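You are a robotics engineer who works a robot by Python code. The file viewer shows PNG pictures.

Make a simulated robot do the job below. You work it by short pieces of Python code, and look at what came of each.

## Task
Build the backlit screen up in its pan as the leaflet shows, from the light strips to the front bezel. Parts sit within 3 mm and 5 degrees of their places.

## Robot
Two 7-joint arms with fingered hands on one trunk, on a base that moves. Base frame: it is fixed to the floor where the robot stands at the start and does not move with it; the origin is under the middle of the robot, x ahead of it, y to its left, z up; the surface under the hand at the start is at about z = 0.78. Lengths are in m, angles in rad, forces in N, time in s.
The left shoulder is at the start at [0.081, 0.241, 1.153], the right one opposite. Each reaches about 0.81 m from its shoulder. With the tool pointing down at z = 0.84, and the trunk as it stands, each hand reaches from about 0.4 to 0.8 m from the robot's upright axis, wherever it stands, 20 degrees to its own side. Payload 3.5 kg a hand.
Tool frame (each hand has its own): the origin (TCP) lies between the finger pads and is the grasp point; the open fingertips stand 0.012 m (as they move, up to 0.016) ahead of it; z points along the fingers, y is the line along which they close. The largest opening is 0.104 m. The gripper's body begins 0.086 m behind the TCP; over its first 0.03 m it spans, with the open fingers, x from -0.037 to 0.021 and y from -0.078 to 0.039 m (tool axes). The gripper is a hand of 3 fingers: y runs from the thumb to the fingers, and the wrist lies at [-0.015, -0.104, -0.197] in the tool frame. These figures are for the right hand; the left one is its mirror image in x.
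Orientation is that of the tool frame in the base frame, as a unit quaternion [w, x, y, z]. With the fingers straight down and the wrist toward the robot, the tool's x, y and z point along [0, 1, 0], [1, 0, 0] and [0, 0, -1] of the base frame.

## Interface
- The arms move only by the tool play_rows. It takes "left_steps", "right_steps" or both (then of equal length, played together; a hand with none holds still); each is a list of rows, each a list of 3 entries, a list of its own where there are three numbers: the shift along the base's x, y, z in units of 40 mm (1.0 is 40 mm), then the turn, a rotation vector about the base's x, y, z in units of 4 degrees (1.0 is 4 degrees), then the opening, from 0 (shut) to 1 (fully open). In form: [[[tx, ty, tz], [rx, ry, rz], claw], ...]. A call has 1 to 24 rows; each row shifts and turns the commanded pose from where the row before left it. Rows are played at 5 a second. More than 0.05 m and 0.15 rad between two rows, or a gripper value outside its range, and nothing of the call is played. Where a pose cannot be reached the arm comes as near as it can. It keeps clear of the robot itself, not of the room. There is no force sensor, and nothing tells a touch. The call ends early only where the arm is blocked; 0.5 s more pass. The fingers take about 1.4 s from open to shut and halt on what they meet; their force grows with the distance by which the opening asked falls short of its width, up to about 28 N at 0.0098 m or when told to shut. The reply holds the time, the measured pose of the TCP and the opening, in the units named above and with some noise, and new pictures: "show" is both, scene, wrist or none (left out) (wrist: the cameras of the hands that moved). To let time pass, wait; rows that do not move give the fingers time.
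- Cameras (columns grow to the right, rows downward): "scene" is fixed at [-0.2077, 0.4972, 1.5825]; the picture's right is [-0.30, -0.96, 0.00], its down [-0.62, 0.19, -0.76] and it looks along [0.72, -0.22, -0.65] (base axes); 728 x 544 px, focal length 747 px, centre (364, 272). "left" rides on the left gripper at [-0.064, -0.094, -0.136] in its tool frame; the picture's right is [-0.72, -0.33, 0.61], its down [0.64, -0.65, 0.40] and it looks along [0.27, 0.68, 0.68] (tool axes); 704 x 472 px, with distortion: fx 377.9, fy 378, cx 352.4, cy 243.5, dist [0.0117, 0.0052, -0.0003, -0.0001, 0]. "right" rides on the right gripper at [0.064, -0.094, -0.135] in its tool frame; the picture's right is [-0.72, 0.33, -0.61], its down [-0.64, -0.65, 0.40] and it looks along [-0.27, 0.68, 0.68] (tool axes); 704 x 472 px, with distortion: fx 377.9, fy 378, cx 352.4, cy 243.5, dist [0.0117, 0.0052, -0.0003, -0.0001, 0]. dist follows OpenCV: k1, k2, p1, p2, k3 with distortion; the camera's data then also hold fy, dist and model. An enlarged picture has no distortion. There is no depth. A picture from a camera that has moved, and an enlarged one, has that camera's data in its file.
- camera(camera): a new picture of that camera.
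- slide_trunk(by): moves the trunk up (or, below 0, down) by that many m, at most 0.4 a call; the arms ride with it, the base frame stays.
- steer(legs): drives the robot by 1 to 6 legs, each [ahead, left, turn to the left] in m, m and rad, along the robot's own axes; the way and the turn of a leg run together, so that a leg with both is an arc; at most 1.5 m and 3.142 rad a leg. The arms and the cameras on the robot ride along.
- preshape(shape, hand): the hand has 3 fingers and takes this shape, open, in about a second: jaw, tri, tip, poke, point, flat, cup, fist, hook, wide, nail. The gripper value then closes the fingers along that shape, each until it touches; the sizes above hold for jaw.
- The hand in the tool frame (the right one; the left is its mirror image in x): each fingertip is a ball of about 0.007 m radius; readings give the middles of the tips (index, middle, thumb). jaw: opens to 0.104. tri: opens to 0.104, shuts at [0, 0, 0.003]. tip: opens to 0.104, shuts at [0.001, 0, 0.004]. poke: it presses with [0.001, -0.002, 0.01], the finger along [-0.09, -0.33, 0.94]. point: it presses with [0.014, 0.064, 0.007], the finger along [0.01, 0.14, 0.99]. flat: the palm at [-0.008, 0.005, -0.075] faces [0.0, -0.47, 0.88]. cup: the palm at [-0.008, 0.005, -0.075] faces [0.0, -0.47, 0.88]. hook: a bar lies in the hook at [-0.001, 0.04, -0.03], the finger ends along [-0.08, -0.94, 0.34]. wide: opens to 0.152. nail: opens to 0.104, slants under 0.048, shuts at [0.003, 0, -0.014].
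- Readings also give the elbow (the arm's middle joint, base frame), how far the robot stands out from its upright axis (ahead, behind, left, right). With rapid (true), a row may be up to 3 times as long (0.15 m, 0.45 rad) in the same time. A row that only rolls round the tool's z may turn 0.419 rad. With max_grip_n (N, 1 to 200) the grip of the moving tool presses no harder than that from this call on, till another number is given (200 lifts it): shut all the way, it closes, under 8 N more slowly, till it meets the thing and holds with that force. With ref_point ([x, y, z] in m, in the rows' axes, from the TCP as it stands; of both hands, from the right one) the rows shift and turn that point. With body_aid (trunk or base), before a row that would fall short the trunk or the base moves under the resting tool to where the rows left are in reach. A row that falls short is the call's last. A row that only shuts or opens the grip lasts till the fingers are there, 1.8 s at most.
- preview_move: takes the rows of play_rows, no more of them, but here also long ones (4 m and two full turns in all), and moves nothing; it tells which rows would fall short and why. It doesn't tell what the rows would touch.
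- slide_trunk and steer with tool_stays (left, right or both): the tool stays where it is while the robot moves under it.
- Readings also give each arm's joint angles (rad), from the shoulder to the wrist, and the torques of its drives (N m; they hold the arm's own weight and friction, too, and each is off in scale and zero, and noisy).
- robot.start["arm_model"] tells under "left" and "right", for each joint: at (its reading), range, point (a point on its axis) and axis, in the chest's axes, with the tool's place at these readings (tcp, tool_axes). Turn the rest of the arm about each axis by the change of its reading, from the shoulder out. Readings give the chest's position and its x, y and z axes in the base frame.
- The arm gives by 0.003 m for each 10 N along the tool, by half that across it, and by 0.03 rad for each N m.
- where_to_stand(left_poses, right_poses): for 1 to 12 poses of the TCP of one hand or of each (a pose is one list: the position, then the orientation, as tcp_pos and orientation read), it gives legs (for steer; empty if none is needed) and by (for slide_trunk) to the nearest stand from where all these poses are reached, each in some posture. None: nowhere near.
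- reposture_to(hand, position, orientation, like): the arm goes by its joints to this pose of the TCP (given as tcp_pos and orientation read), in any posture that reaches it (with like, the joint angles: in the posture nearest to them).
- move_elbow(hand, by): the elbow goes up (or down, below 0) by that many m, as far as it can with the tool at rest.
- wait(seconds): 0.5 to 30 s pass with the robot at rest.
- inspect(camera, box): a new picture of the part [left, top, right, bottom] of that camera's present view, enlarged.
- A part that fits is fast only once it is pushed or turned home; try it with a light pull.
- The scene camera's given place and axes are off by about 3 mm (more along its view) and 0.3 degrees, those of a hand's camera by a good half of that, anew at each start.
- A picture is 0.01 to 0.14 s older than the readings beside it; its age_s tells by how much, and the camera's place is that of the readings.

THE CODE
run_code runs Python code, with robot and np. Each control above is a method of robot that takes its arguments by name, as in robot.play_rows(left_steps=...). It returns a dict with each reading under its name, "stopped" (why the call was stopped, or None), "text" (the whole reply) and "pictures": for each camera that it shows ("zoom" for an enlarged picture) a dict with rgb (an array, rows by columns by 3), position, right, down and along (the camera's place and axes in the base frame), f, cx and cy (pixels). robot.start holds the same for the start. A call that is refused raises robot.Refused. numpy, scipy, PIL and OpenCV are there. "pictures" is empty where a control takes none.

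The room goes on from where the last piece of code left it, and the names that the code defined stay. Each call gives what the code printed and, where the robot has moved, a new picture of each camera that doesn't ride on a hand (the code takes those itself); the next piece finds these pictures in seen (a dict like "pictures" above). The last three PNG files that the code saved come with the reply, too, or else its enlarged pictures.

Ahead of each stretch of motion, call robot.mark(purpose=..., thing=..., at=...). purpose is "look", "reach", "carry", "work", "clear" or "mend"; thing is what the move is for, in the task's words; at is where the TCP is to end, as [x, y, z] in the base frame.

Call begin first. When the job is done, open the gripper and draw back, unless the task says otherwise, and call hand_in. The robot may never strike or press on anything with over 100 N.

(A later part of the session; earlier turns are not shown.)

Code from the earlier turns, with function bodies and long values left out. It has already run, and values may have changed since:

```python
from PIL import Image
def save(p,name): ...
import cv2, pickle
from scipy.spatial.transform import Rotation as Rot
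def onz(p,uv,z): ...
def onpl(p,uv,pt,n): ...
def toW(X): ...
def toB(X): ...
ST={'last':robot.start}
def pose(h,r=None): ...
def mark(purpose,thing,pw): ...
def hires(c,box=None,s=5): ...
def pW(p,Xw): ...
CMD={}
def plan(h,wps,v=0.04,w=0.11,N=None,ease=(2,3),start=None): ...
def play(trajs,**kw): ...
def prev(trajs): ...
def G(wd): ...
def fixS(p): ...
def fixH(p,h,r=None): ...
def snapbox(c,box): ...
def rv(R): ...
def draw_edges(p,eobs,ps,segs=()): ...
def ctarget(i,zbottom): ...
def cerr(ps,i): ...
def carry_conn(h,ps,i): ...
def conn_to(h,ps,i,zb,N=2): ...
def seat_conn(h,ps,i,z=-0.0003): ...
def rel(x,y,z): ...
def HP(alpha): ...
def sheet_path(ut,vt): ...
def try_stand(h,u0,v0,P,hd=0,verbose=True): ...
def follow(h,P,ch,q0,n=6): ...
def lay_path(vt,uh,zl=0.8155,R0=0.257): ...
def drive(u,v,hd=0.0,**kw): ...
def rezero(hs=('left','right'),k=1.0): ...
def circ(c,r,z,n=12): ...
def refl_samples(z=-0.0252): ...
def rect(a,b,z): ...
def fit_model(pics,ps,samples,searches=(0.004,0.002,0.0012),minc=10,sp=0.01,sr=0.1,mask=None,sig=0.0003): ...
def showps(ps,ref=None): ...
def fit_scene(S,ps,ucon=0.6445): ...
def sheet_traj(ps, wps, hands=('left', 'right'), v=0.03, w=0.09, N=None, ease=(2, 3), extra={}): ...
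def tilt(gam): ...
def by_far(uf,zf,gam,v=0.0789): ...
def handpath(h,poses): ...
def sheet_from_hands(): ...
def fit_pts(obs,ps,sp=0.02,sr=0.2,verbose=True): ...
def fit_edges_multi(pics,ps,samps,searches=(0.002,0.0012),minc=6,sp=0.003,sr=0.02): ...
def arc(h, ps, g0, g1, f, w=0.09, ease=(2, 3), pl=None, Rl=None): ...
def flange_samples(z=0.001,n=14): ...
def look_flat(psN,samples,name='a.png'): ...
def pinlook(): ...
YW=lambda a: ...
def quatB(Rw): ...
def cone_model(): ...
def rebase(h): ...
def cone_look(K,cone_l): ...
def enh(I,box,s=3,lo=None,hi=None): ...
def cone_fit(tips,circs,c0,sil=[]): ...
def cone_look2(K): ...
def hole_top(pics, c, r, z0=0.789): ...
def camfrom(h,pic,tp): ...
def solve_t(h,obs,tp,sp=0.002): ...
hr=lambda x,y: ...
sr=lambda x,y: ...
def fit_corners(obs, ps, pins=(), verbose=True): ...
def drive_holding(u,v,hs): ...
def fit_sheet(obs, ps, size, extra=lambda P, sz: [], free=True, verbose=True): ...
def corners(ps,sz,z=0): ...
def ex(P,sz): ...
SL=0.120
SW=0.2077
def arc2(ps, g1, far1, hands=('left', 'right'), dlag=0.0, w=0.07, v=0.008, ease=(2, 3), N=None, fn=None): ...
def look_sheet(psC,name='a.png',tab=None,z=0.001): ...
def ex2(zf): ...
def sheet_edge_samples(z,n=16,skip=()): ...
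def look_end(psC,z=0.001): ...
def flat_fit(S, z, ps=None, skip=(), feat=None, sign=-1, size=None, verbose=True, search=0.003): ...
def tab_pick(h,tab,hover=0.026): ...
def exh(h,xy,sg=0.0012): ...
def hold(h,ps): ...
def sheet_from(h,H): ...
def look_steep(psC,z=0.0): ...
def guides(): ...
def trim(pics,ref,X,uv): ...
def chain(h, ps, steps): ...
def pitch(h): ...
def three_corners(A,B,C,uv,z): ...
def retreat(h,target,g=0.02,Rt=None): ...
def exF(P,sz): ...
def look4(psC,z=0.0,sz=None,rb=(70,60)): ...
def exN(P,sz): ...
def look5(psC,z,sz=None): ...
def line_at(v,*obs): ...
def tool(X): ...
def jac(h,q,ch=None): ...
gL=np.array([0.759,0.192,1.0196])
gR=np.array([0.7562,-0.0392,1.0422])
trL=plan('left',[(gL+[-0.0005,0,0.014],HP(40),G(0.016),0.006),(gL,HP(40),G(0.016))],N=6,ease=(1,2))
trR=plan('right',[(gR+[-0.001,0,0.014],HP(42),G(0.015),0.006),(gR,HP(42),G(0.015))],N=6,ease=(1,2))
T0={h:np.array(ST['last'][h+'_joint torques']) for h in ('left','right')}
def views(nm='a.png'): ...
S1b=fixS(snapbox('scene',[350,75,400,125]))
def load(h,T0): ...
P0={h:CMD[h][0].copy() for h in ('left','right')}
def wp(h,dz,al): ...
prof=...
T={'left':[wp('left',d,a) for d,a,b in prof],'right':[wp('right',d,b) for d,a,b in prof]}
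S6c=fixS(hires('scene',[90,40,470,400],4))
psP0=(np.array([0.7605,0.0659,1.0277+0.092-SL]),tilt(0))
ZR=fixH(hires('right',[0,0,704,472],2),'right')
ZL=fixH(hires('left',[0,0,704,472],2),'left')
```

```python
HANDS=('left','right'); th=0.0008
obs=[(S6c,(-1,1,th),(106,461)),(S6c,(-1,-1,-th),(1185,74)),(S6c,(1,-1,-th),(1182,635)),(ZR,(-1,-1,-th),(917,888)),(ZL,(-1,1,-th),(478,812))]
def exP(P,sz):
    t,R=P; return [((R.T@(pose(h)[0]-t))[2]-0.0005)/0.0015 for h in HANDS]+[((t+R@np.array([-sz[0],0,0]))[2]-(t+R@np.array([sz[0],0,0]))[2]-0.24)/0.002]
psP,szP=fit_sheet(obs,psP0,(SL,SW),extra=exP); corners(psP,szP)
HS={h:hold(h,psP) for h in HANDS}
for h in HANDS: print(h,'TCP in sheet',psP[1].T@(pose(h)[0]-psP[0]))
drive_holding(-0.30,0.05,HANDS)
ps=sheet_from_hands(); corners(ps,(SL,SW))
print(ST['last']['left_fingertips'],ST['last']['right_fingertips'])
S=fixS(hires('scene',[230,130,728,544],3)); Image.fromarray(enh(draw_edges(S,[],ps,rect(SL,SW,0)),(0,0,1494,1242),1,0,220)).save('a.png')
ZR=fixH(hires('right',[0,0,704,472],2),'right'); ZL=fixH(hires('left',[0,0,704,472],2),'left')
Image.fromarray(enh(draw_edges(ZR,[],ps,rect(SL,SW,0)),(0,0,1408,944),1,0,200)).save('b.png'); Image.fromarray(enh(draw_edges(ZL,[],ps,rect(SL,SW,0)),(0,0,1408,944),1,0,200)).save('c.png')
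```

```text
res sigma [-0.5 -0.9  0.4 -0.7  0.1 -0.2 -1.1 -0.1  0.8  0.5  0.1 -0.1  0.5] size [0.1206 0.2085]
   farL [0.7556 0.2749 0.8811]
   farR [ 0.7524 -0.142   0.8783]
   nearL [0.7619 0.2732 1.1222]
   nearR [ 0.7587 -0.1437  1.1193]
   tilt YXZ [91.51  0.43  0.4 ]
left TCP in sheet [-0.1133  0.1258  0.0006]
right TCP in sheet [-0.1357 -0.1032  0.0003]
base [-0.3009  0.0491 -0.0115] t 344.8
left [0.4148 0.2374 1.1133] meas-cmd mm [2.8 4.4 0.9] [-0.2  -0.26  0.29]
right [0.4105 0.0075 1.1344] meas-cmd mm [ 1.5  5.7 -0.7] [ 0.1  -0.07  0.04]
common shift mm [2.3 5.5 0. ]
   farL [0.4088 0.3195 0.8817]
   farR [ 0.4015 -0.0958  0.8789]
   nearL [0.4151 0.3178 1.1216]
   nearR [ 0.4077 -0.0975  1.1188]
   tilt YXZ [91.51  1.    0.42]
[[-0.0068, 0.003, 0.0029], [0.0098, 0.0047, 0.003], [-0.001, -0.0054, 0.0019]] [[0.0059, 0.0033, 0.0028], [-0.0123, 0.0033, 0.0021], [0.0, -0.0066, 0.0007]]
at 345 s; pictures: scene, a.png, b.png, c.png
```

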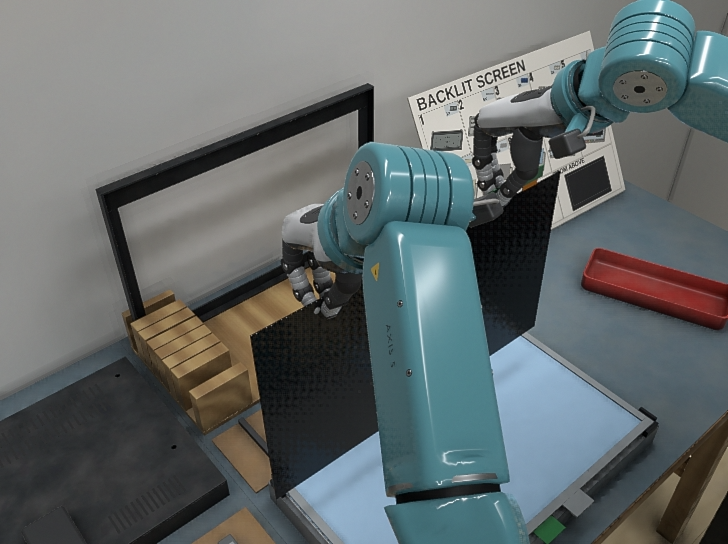

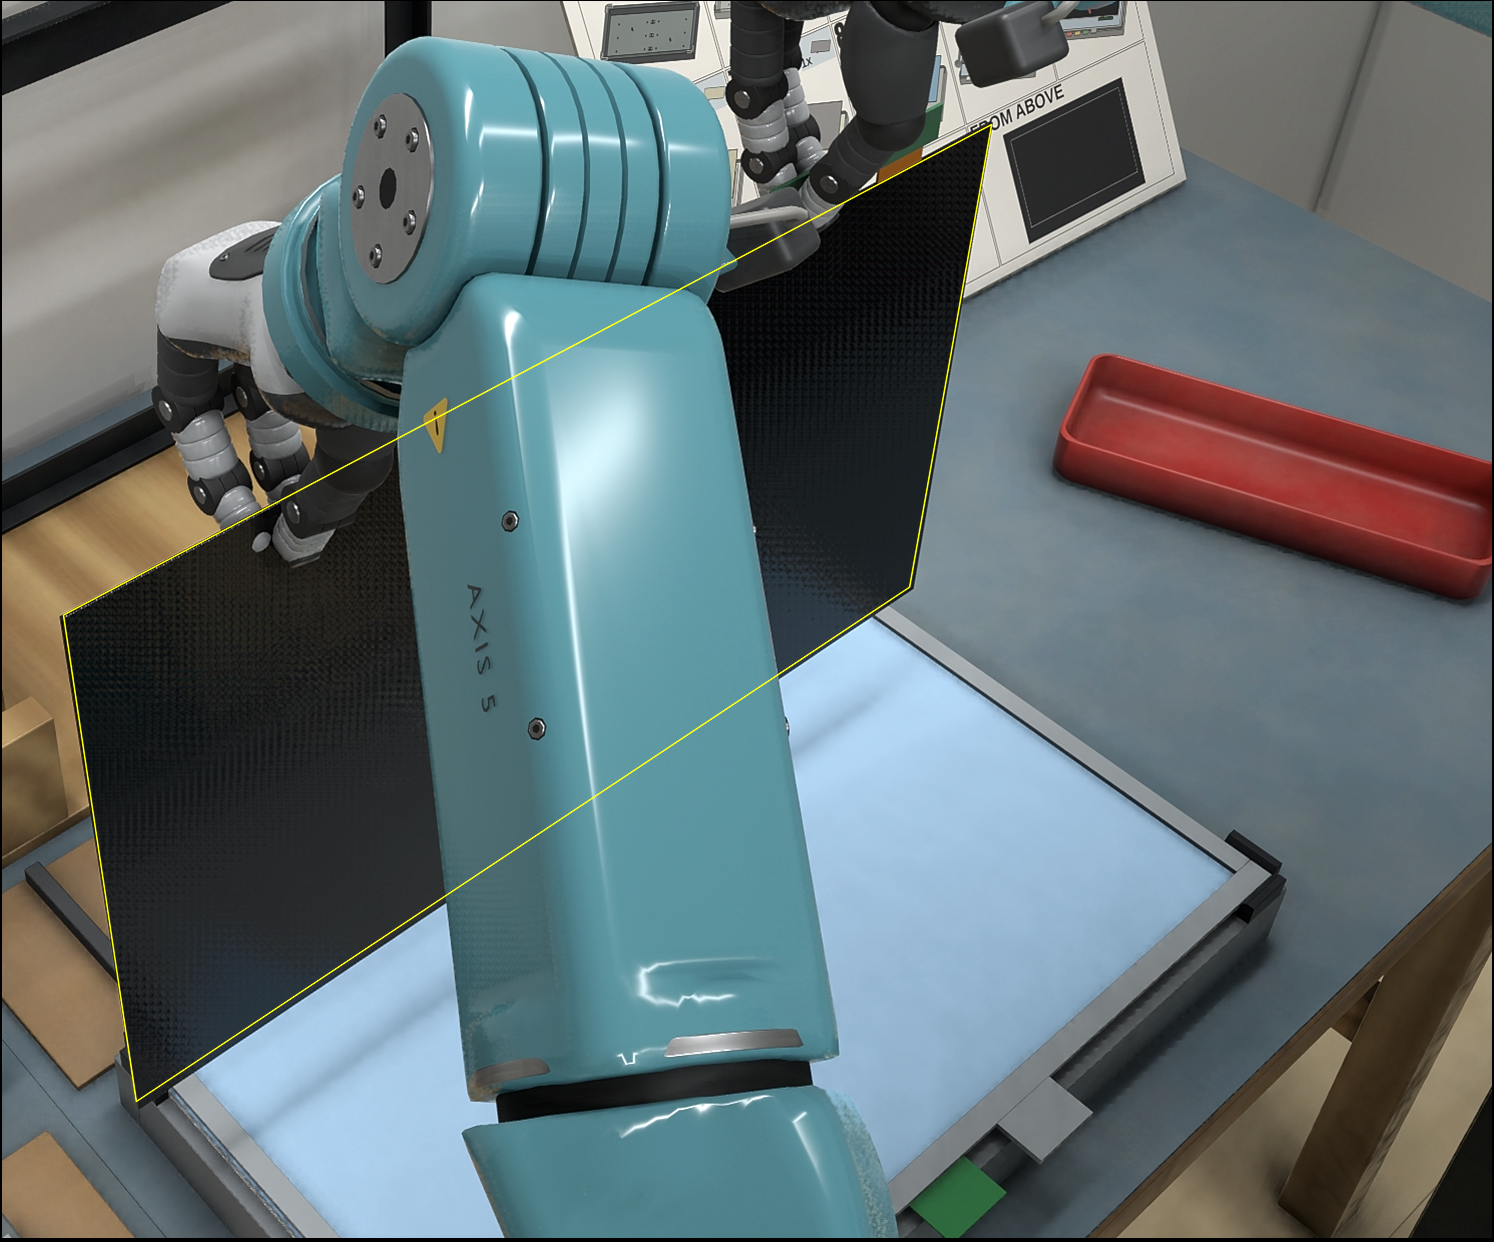

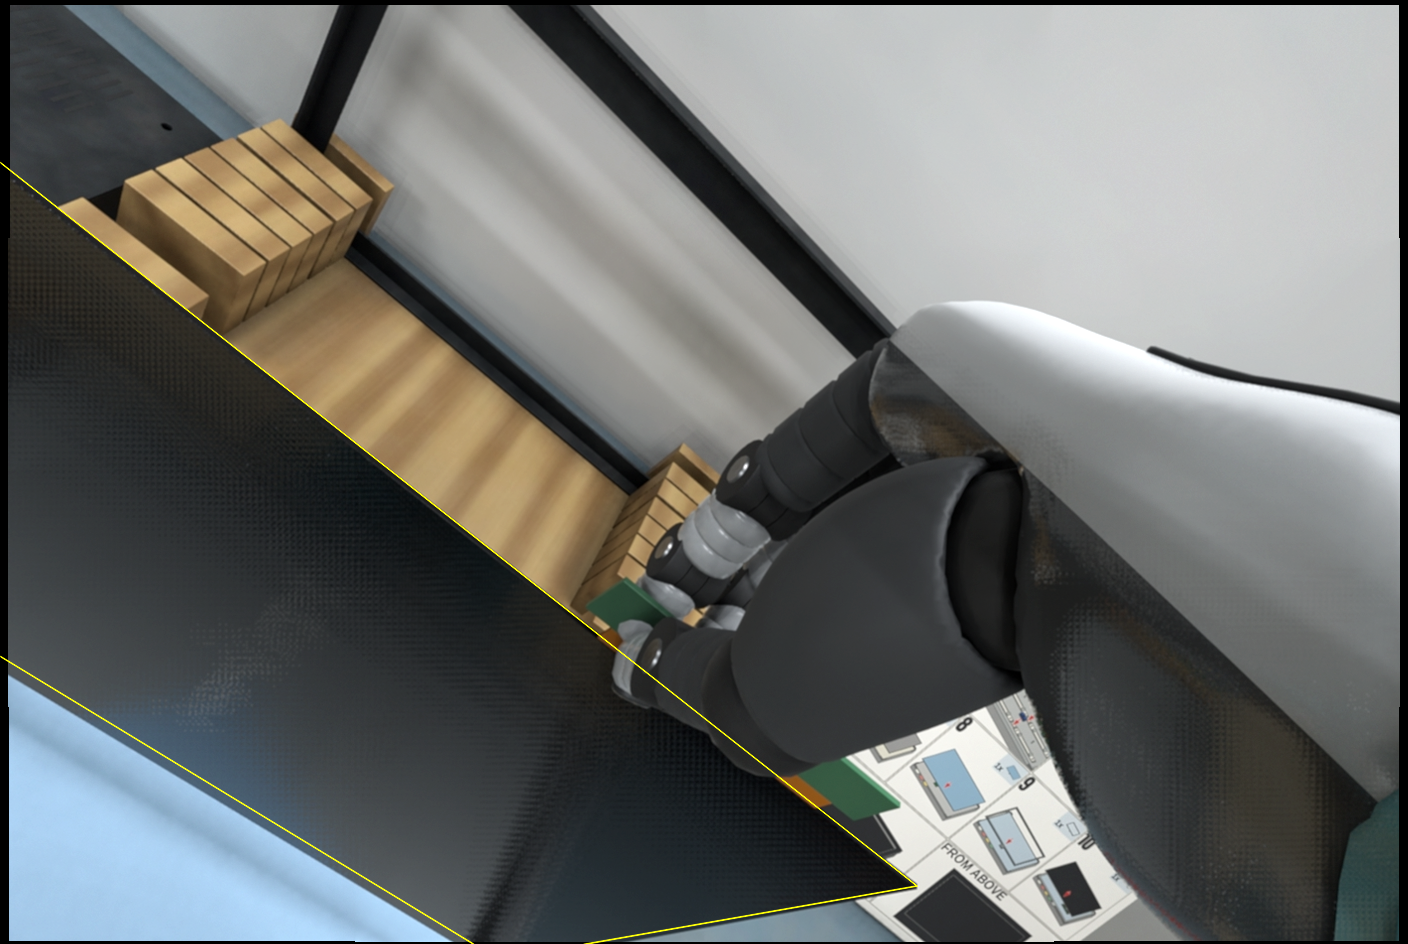

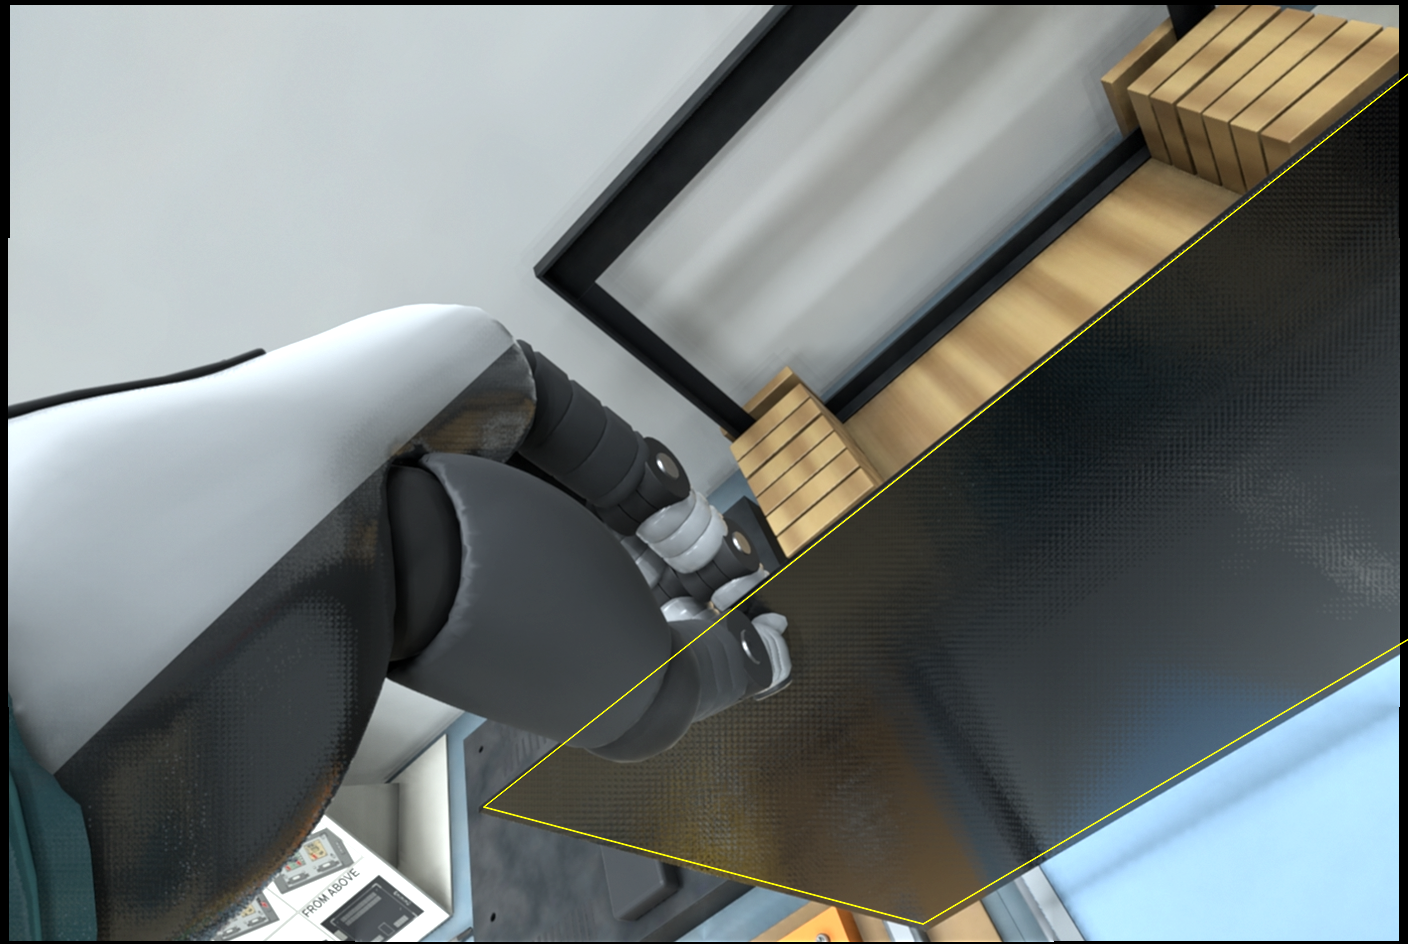

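```python
T,psC=sheet_traj(ps,[by_far(0.494,0.856,28)],hands=HANDS,v=0.02,w=0.07)
o=prev(T); print(len(T['left']))
def look_all(psC,sz=None,z=0.0,box=[230,150,728,544]):
    sl,sw=sz or (SL,SW); dr=lambda X:draw_edges(X,[],psC,rect(sl,sw,z))
    S=fixS(hires('scene',box,3)); I=dr(S); Image.fromarray(enh(I,(0,0,I.shape[1],I.shape[0]),1,0,220)).save('a.png')
    ZR=fixH(hires('right',[0,0,704,472],2),'right'); ZL=fixH(hires('left',[0,0,704,472],2),'left')
    Image.fromarray(enh(dr(ZR),(0,0,1408,944),1,0,200)).save('b.png'); Image.fromarray(enh(dr(ZL),(0,0,1408,944),1,0,200)).save('c.png'); return S,ZR,ZL
if 'every row' in o['text']:
    play(T); print(pitch('left'),pitch('right'),ST['last']['left_fingertips'],ST['last']['right_fingertips'])
    S,ZR,ZL=look_all(psC)
```

```text
every row is in reach
left fingertips at the last pose, as now bent (base frame): [[0.281, 0.336, 1.061], [0.276, 0.352, 1.062], [0.272, 0.338, 1.057]]
right fingertips at the last pose, as now bent (base frame): [[0.357, 0.132, 1.081], [0.364, 0.115, 1.082], [0.351, 0.123, 1.076]]
10
left t=347.3 pos [0.3862 0.2063 1.0621] err mm [0.4 0.2 1.6] deg [-0.45 -0.12  0.06] w 0.0 q [ 1.36  0.6  -1.03  1.76  0.27 -1.24  1.04]
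right t=347.3 pos [ 0.3751 -0.0255  1.0811] err mm [ 0.3 -0.5 -1. ] deg [ 0.26  0.18 -0.09] w 0.0 q [ 1.76  0.43 -1.5   1.68  0.41 -1.29  1.38]
33.509591875799565 33.509591875799565 [[-0.0066, 0.0038, 0.0029], [0.0094, 0.0057, 0.0032], [-0.001, -0.0054, 0.0019]] [[0.0057, 0.0036, 0.0031], [-0.0111, 0.0042, 0.0038], [-0.0009, -0.0051, 0.002]]
at 347 s; pictures: scene, a.png, b.png, c.png
```

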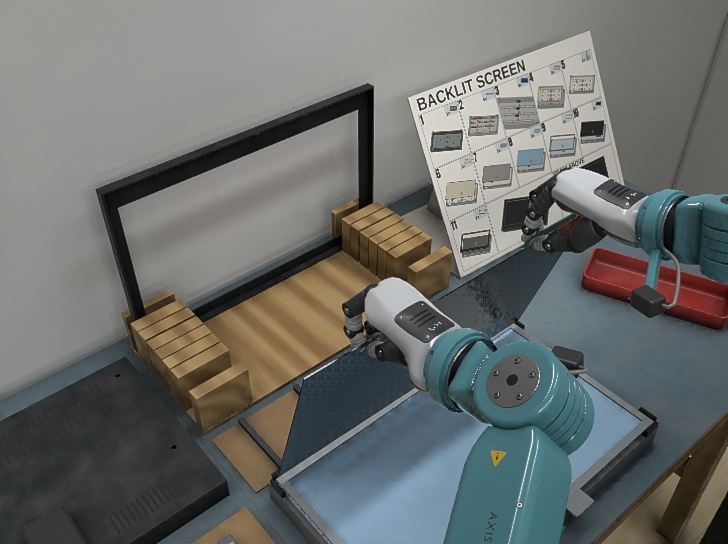

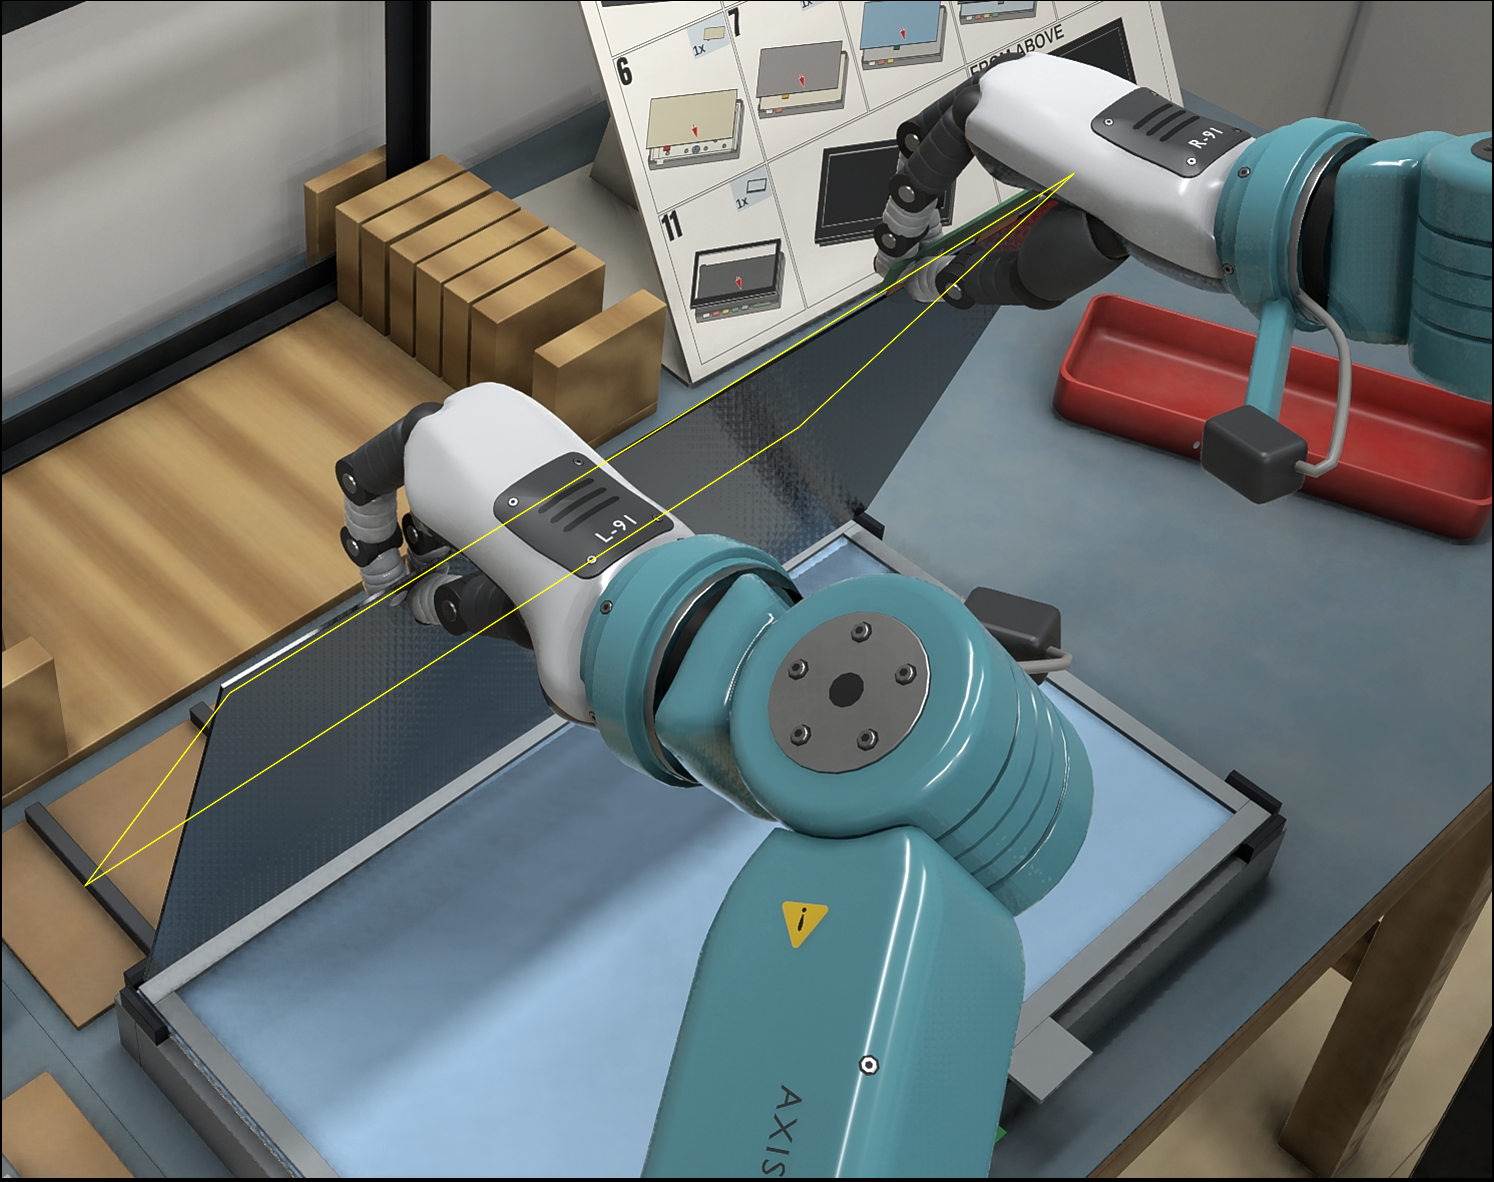

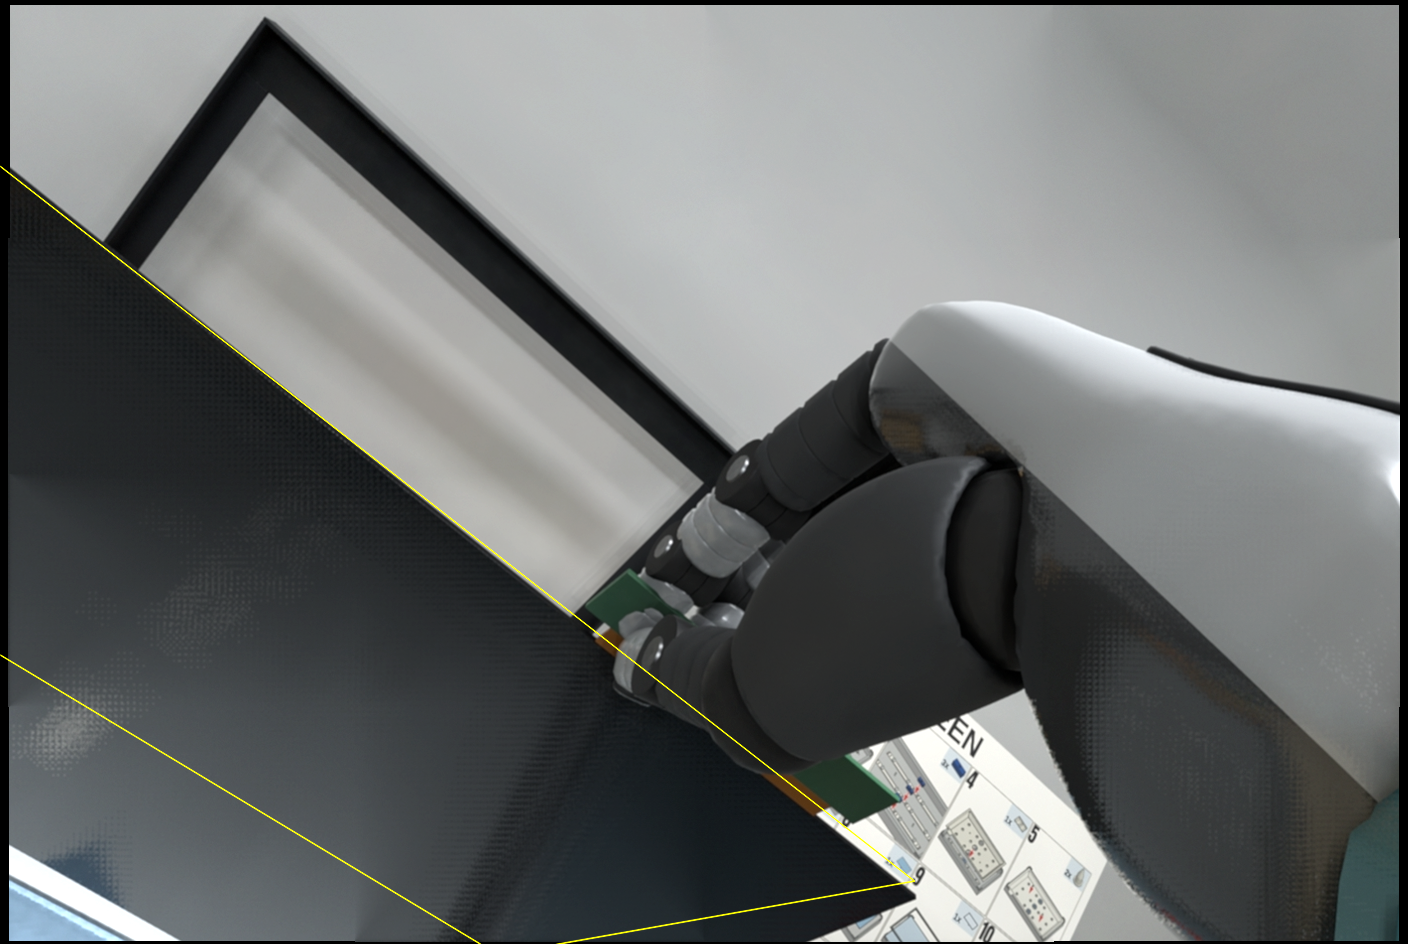

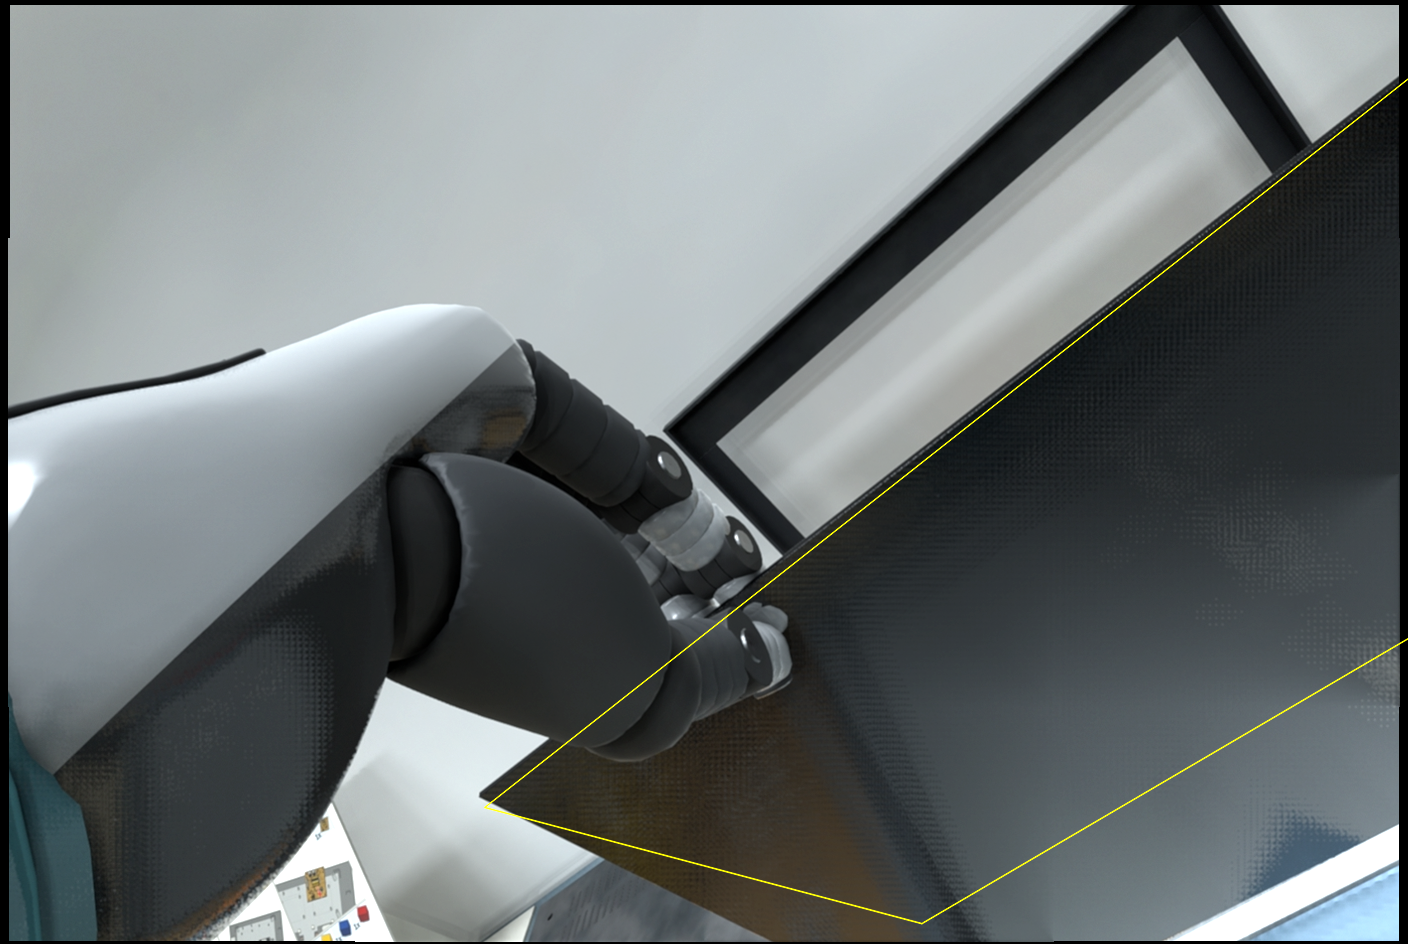

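```python
A=fixS(snapbox('scene',[260,455,310,495])); B=fixS(snapbox('scene',[490,303,540,343]))
Image.fromarray(np.hstack([enh(A['rgb'],(0,0,728,544),1,0,150),enh(B['rgb'],(0,0,728,544),1,0,150)])).save('a.png')
N1=fixS(snapbox('scene',[285,365,325,395])); Image.fromarray(enh(N1['rgb'],(0,0,728,544),1,0,200)).save('b.png')
```

```text
at 347 s; pictures: a.png, b.png
```

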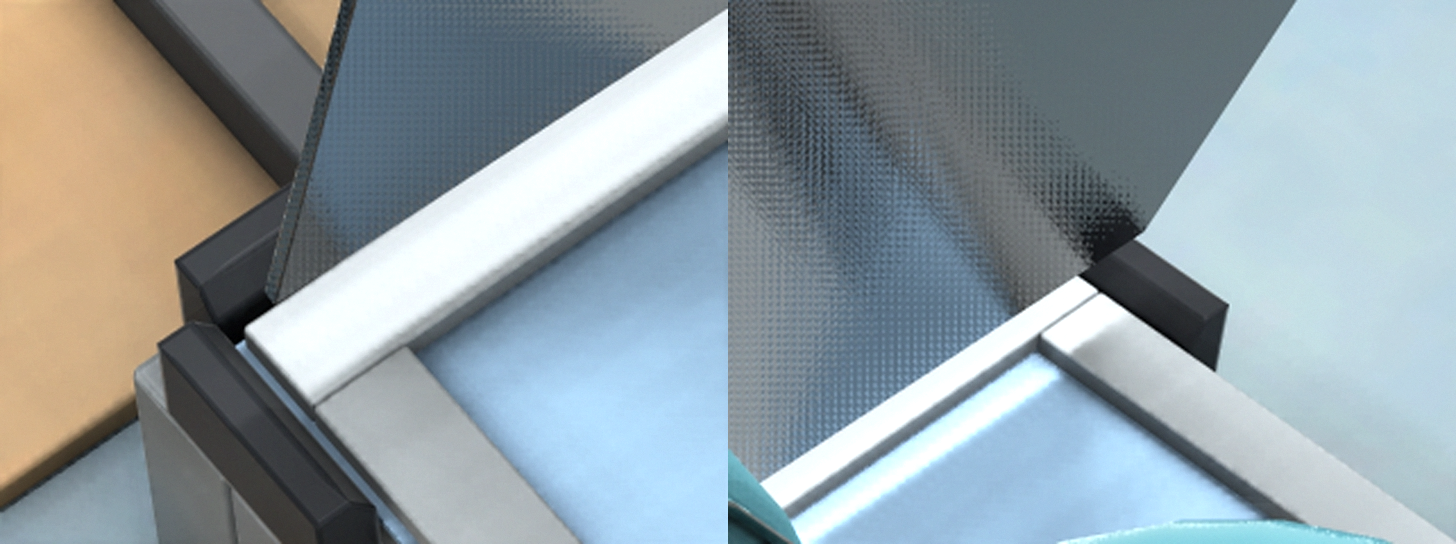

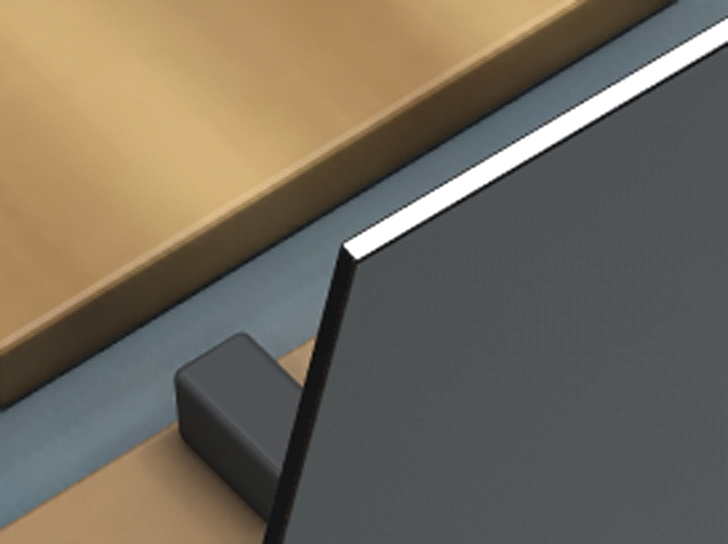

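```python
th=0.0007; SL,SW=0.1204,0.2081
obs=[(A,(1,1,-th),(275,303)),(B,(1,-1,-th),(416,230)),(N1,(-1,1,th),(342,245)),(N1,(-1,1,-th),(355,262)),(ZL,(-1,1,-th),(479,797)),(ZR,(-1,-1,-th),(915,899))]
def exP(P,sz):
    t,R=P; l={h:R.T@(pose(h)[0]-t) for h in HANDS}
    return [(l[h][2]-0.0)/0.0015 for h in HANDS]+[(l['left'][0]+0.1133)/0.0015,(l['right'][0]+0.1357)/0.0015]
psP,szP=fit_sheet(obs,by_far(0.445,0.835,16),(SL,SW),extra=exP); corners(psP,szP,-th)
for h in HANDS: print(h,'TCP in sheet',psP[1].T@(pose(h)[0]-psP[0]))
print('rel rot',np.degrees(Rot.from_matrix(psP[1]@tilt(16).T).as_rotvec()))
```

```text
res sigma [-0.4  0.   0.1  0.1 -0.1 -1.4  0.1 -1.1  0.6  2.3  0.  -0.2  1.   0.   0.4  0.4] size [0.1205 0.2084]
   farL [0.4526 0.2884 0.8389]
   farR [ 0.4468 -0.1284  0.8353]
   nearL [0.383  0.2874 1.0696]
   nearR [ 0.3771 -0.1294  1.0659]
   tilt YXZ [73.2   0.91  0.25]
left TCP in sheet [-0.1127  0.1274  0.0015]
right TCP in sheet [-0.1351 -0.1044  0.0001]
rel rot [ 0.4958 -0.8011 -0.8071]
at 347 s; pictures: none, as the robot has not moved
```

```python
def chain2(hs,ps,steps):
    keep={h:CMD[h] for h in hs}; tr={h:[] for h in hs}
    for kw in steps:
        T,ps=arc2(ps,hands=hs,**kw)
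        for h in hs: tr[h]+=T[h]; CMD[h]=(tr[h][-1][0],tr[h][-1][1])
    for h in hs: CMD[h]=keep[h]
    return tr,ps
T,psC=chain2(HANDS,psP,[dict(g1=17.0,far1=(0.4575,0.0789,0.8275),w=0.02,v=0.005,ease=(1,0)),
                       dict(g1=18.0,far1=(0.4585,0.0789,0.8218),w=0.03,v=0.003,ease=(0,0)),
                       dict(g1=70,far1=(0.4612,0.0789,0.8226),dlag=15.5,w=0.07,ease=(2,3))])
o=prev(T); print(len(T['left']))
if 'every row' in o['text']:
    play(T); print(pitch('left'),pitch('right'),ST['last']['left_fingertips'],ST['last']['right_fingertips'])
    S=fixS(hires('scene',[230,240,728,544],3)); Image.fromarray(draw_edges(S,[],psC,rect(SL,SW,th))).save('a.png')
    A=fixS(snapbox('scene',[260,455,310,495])); B=fixS(snapbox('scene',[490,303,540,343]))
    Image.fromarray(np.hstack([enh(draw_edges(X,[],psC,rect(SL,SW,th)),(0,0,728,544),1,0,150) for X in (A,B)])).save('b.png')
    ZR=fixH(hires('right',[0,0,704,472],2),'right'); ZL=fixH(hires('left',[0,0,704,472],2),'left')
    Image.fromarray(np.vstack([enh(draw_edges(X,[],psC,rect(SL,SW,-th)),(0,400,1408,944),1,0,200) for X in (ZL,ZR)])).save('c.png')
```

```text
every row is in reach
left fingertips at the last pose, as now bent (base frame): [[0.151, 0.28, 0.907], [0.145, 0.295, 0.907], [0.145, 0.284, 0.897]]
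right fingertips at the last pose, as now bent (base frame): [[0.214, 0.071, 0.913], [0.221, 0.056, 0.914], [0.213, 0.064, 0.904]]
21
left t=351.8 pos [0.2432 0.2056 0.9039] err mm [-0.5 -0.4  1.4] deg [-0.3  -0.63  0.06] w 0.0 q [ 0.66  0.7  -1.33  1.89 -1.32 -1.3   1.92]
right t=351.8 pos [ 0.2197 -0.024   0.9113] err mm [-0.4  1.   0.9] deg [ 0.18 -0.32  0.04] w 0.0 q [ 1.1   0.45 -1.9   1.88 -1.06 -1.74  1.83]
71.21415780977836 71.21415780977836 [[-0.0065, 0.003, 0.0033], [0.0106, 0.0053, 0.0031], [-0.001, -0.0054, 0.0019]] [[0.0051, 0.0038, 0.0033], [-0.0126, 0.0043, 0.0021], [-0.0009, -0.0051, 0.002]]
at 352 s; pictures: scene, a.png, b.png, c.png
```

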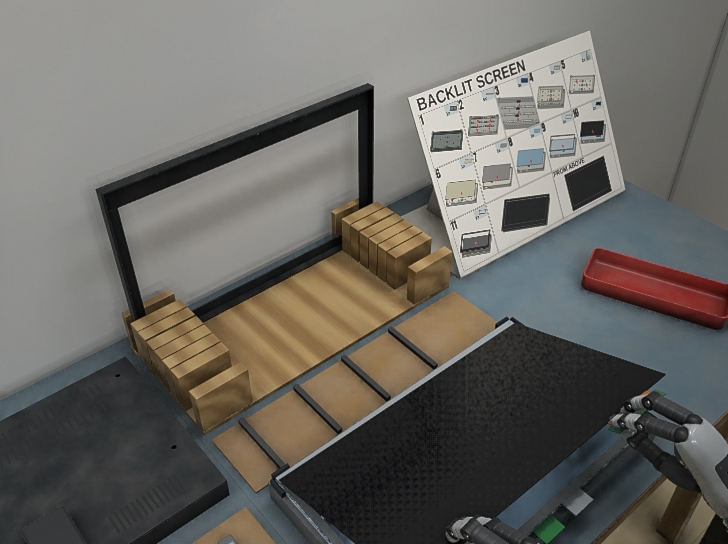

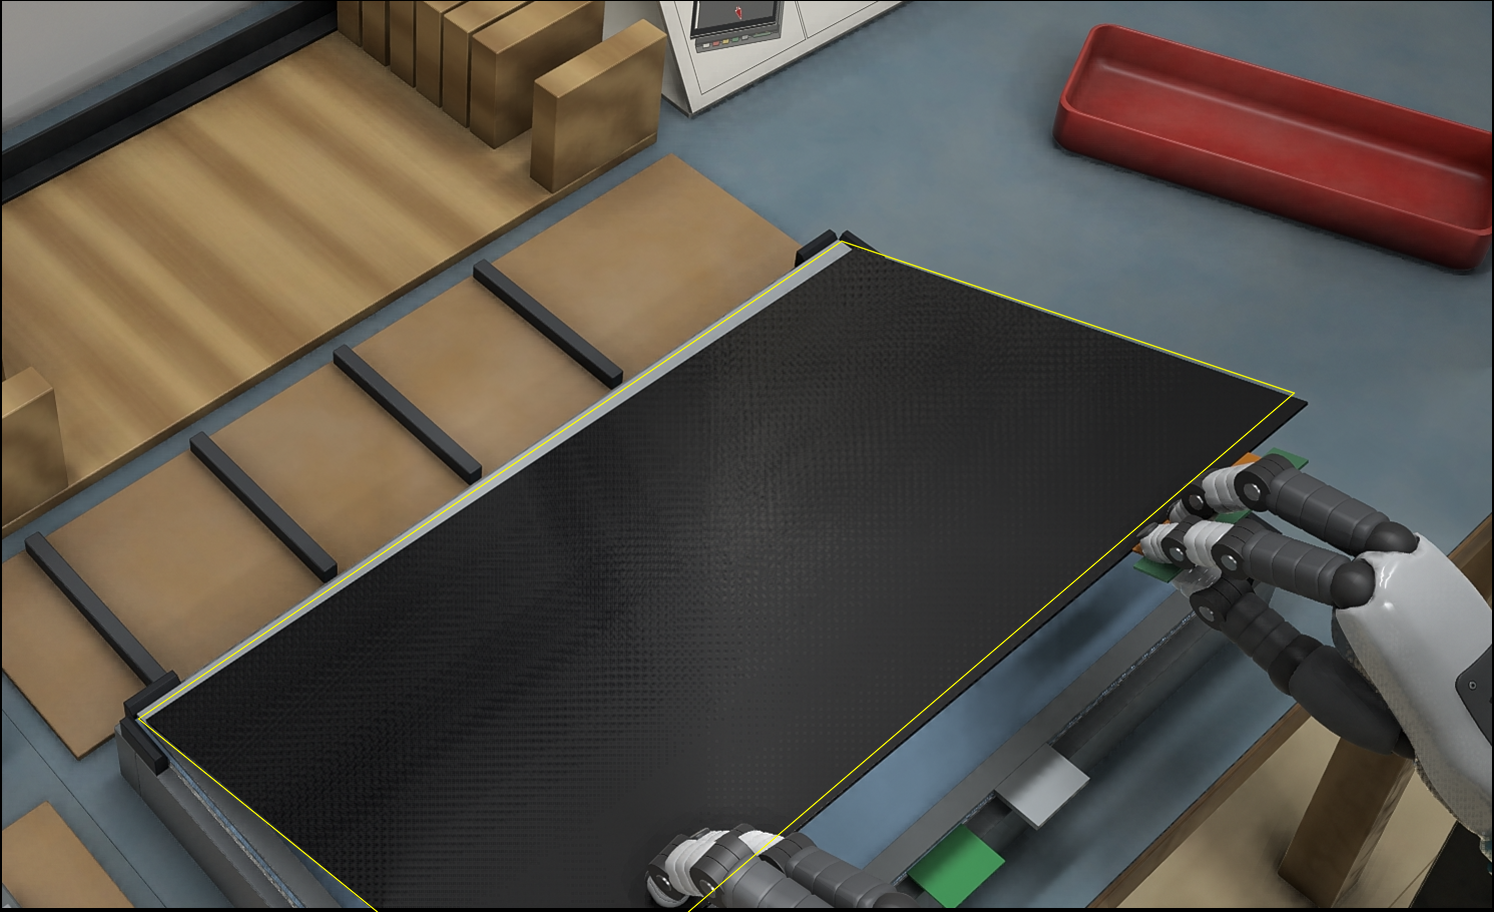

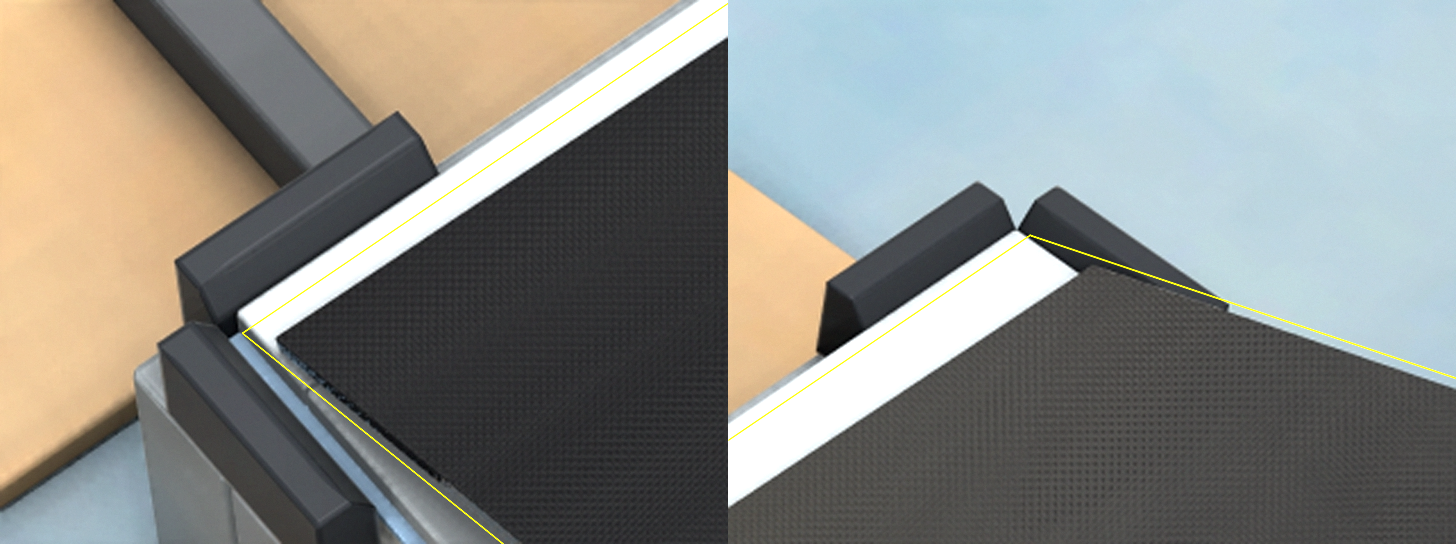

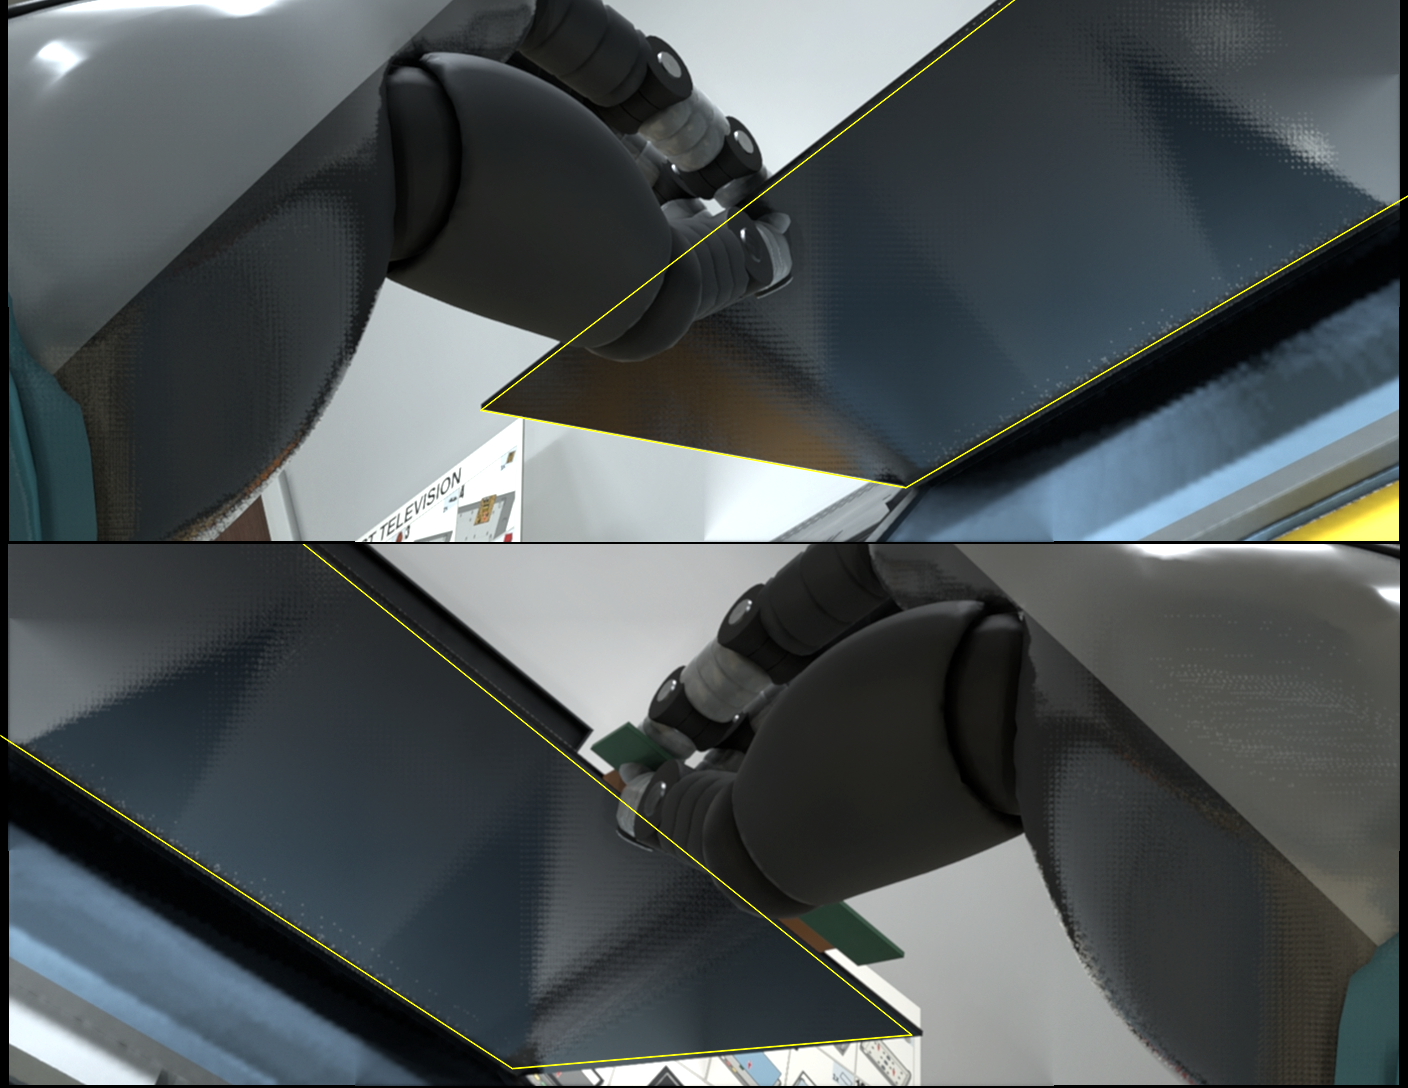

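```python
N2=fixS(snapbox('scene',[645,360,685,390])); Image.fromarray(enh(N2['rgb'],(0,0,728,544),1,0,150)).save('a.png')
obs=[(A,(1,1,th),(276,338)),(B,(1,-1,th),(362,265)),(S,(-1,-1,th),(1307.5,402)),(ZL,(-1,1,-th),(481,809)),(ZR,(-1,-1,-th),(921,890))]
def exP(P,sz):
    t,R=P; l={h:R.T@(pose(h)[0]-t) for h in HANDS}
    return [(l[h][2]-0.0005)/0.0015 for h in HANDS]+[((t+R@np.array([sz[0],s*sz[1],0]))[2]-0.8228)/0.0005 for s in (1,-1)]
psP,szP=fit_sheet(obs,psC,(SL,SW),extra=exP); corners(psP,szP,0)
for h in HANDS: print(h,'TCP in sheet',psP[1].T@(pose(h)[0]-psP[0]))
print('frame farL',toW(onz(A,(239,314),0.8222)),'farR',toW(onz(B,(288,231),0.8222)))
```

```text
res sigma [ 0.8 -1.8  0.7  0.2 -4.  -0.4 -2.3  0.5  2.5  0.3  0.9  0.7 -1.2 -0.3] size [0.1198 0.2075]
   farL [0.4595 0.2844 0.8222]
   farR [ 0.4537 -0.1307  0.8226]
   nearL [0.2348 0.2876 0.9053]
   nearR [ 0.2291 -0.1275  0.9058]
   tilt YXZ [20.31  0.22 -0.77]
left TCP in sheet [-0.1104  0.1257  0.0019]
right TCP in sheet [-0.1319 -0.1042  0.0015]
frame farL [0.4638 0.2858 0.8222] farR [ 0.4634 -0.1295  0.8222]
at 352 s; pictures: a.png
```

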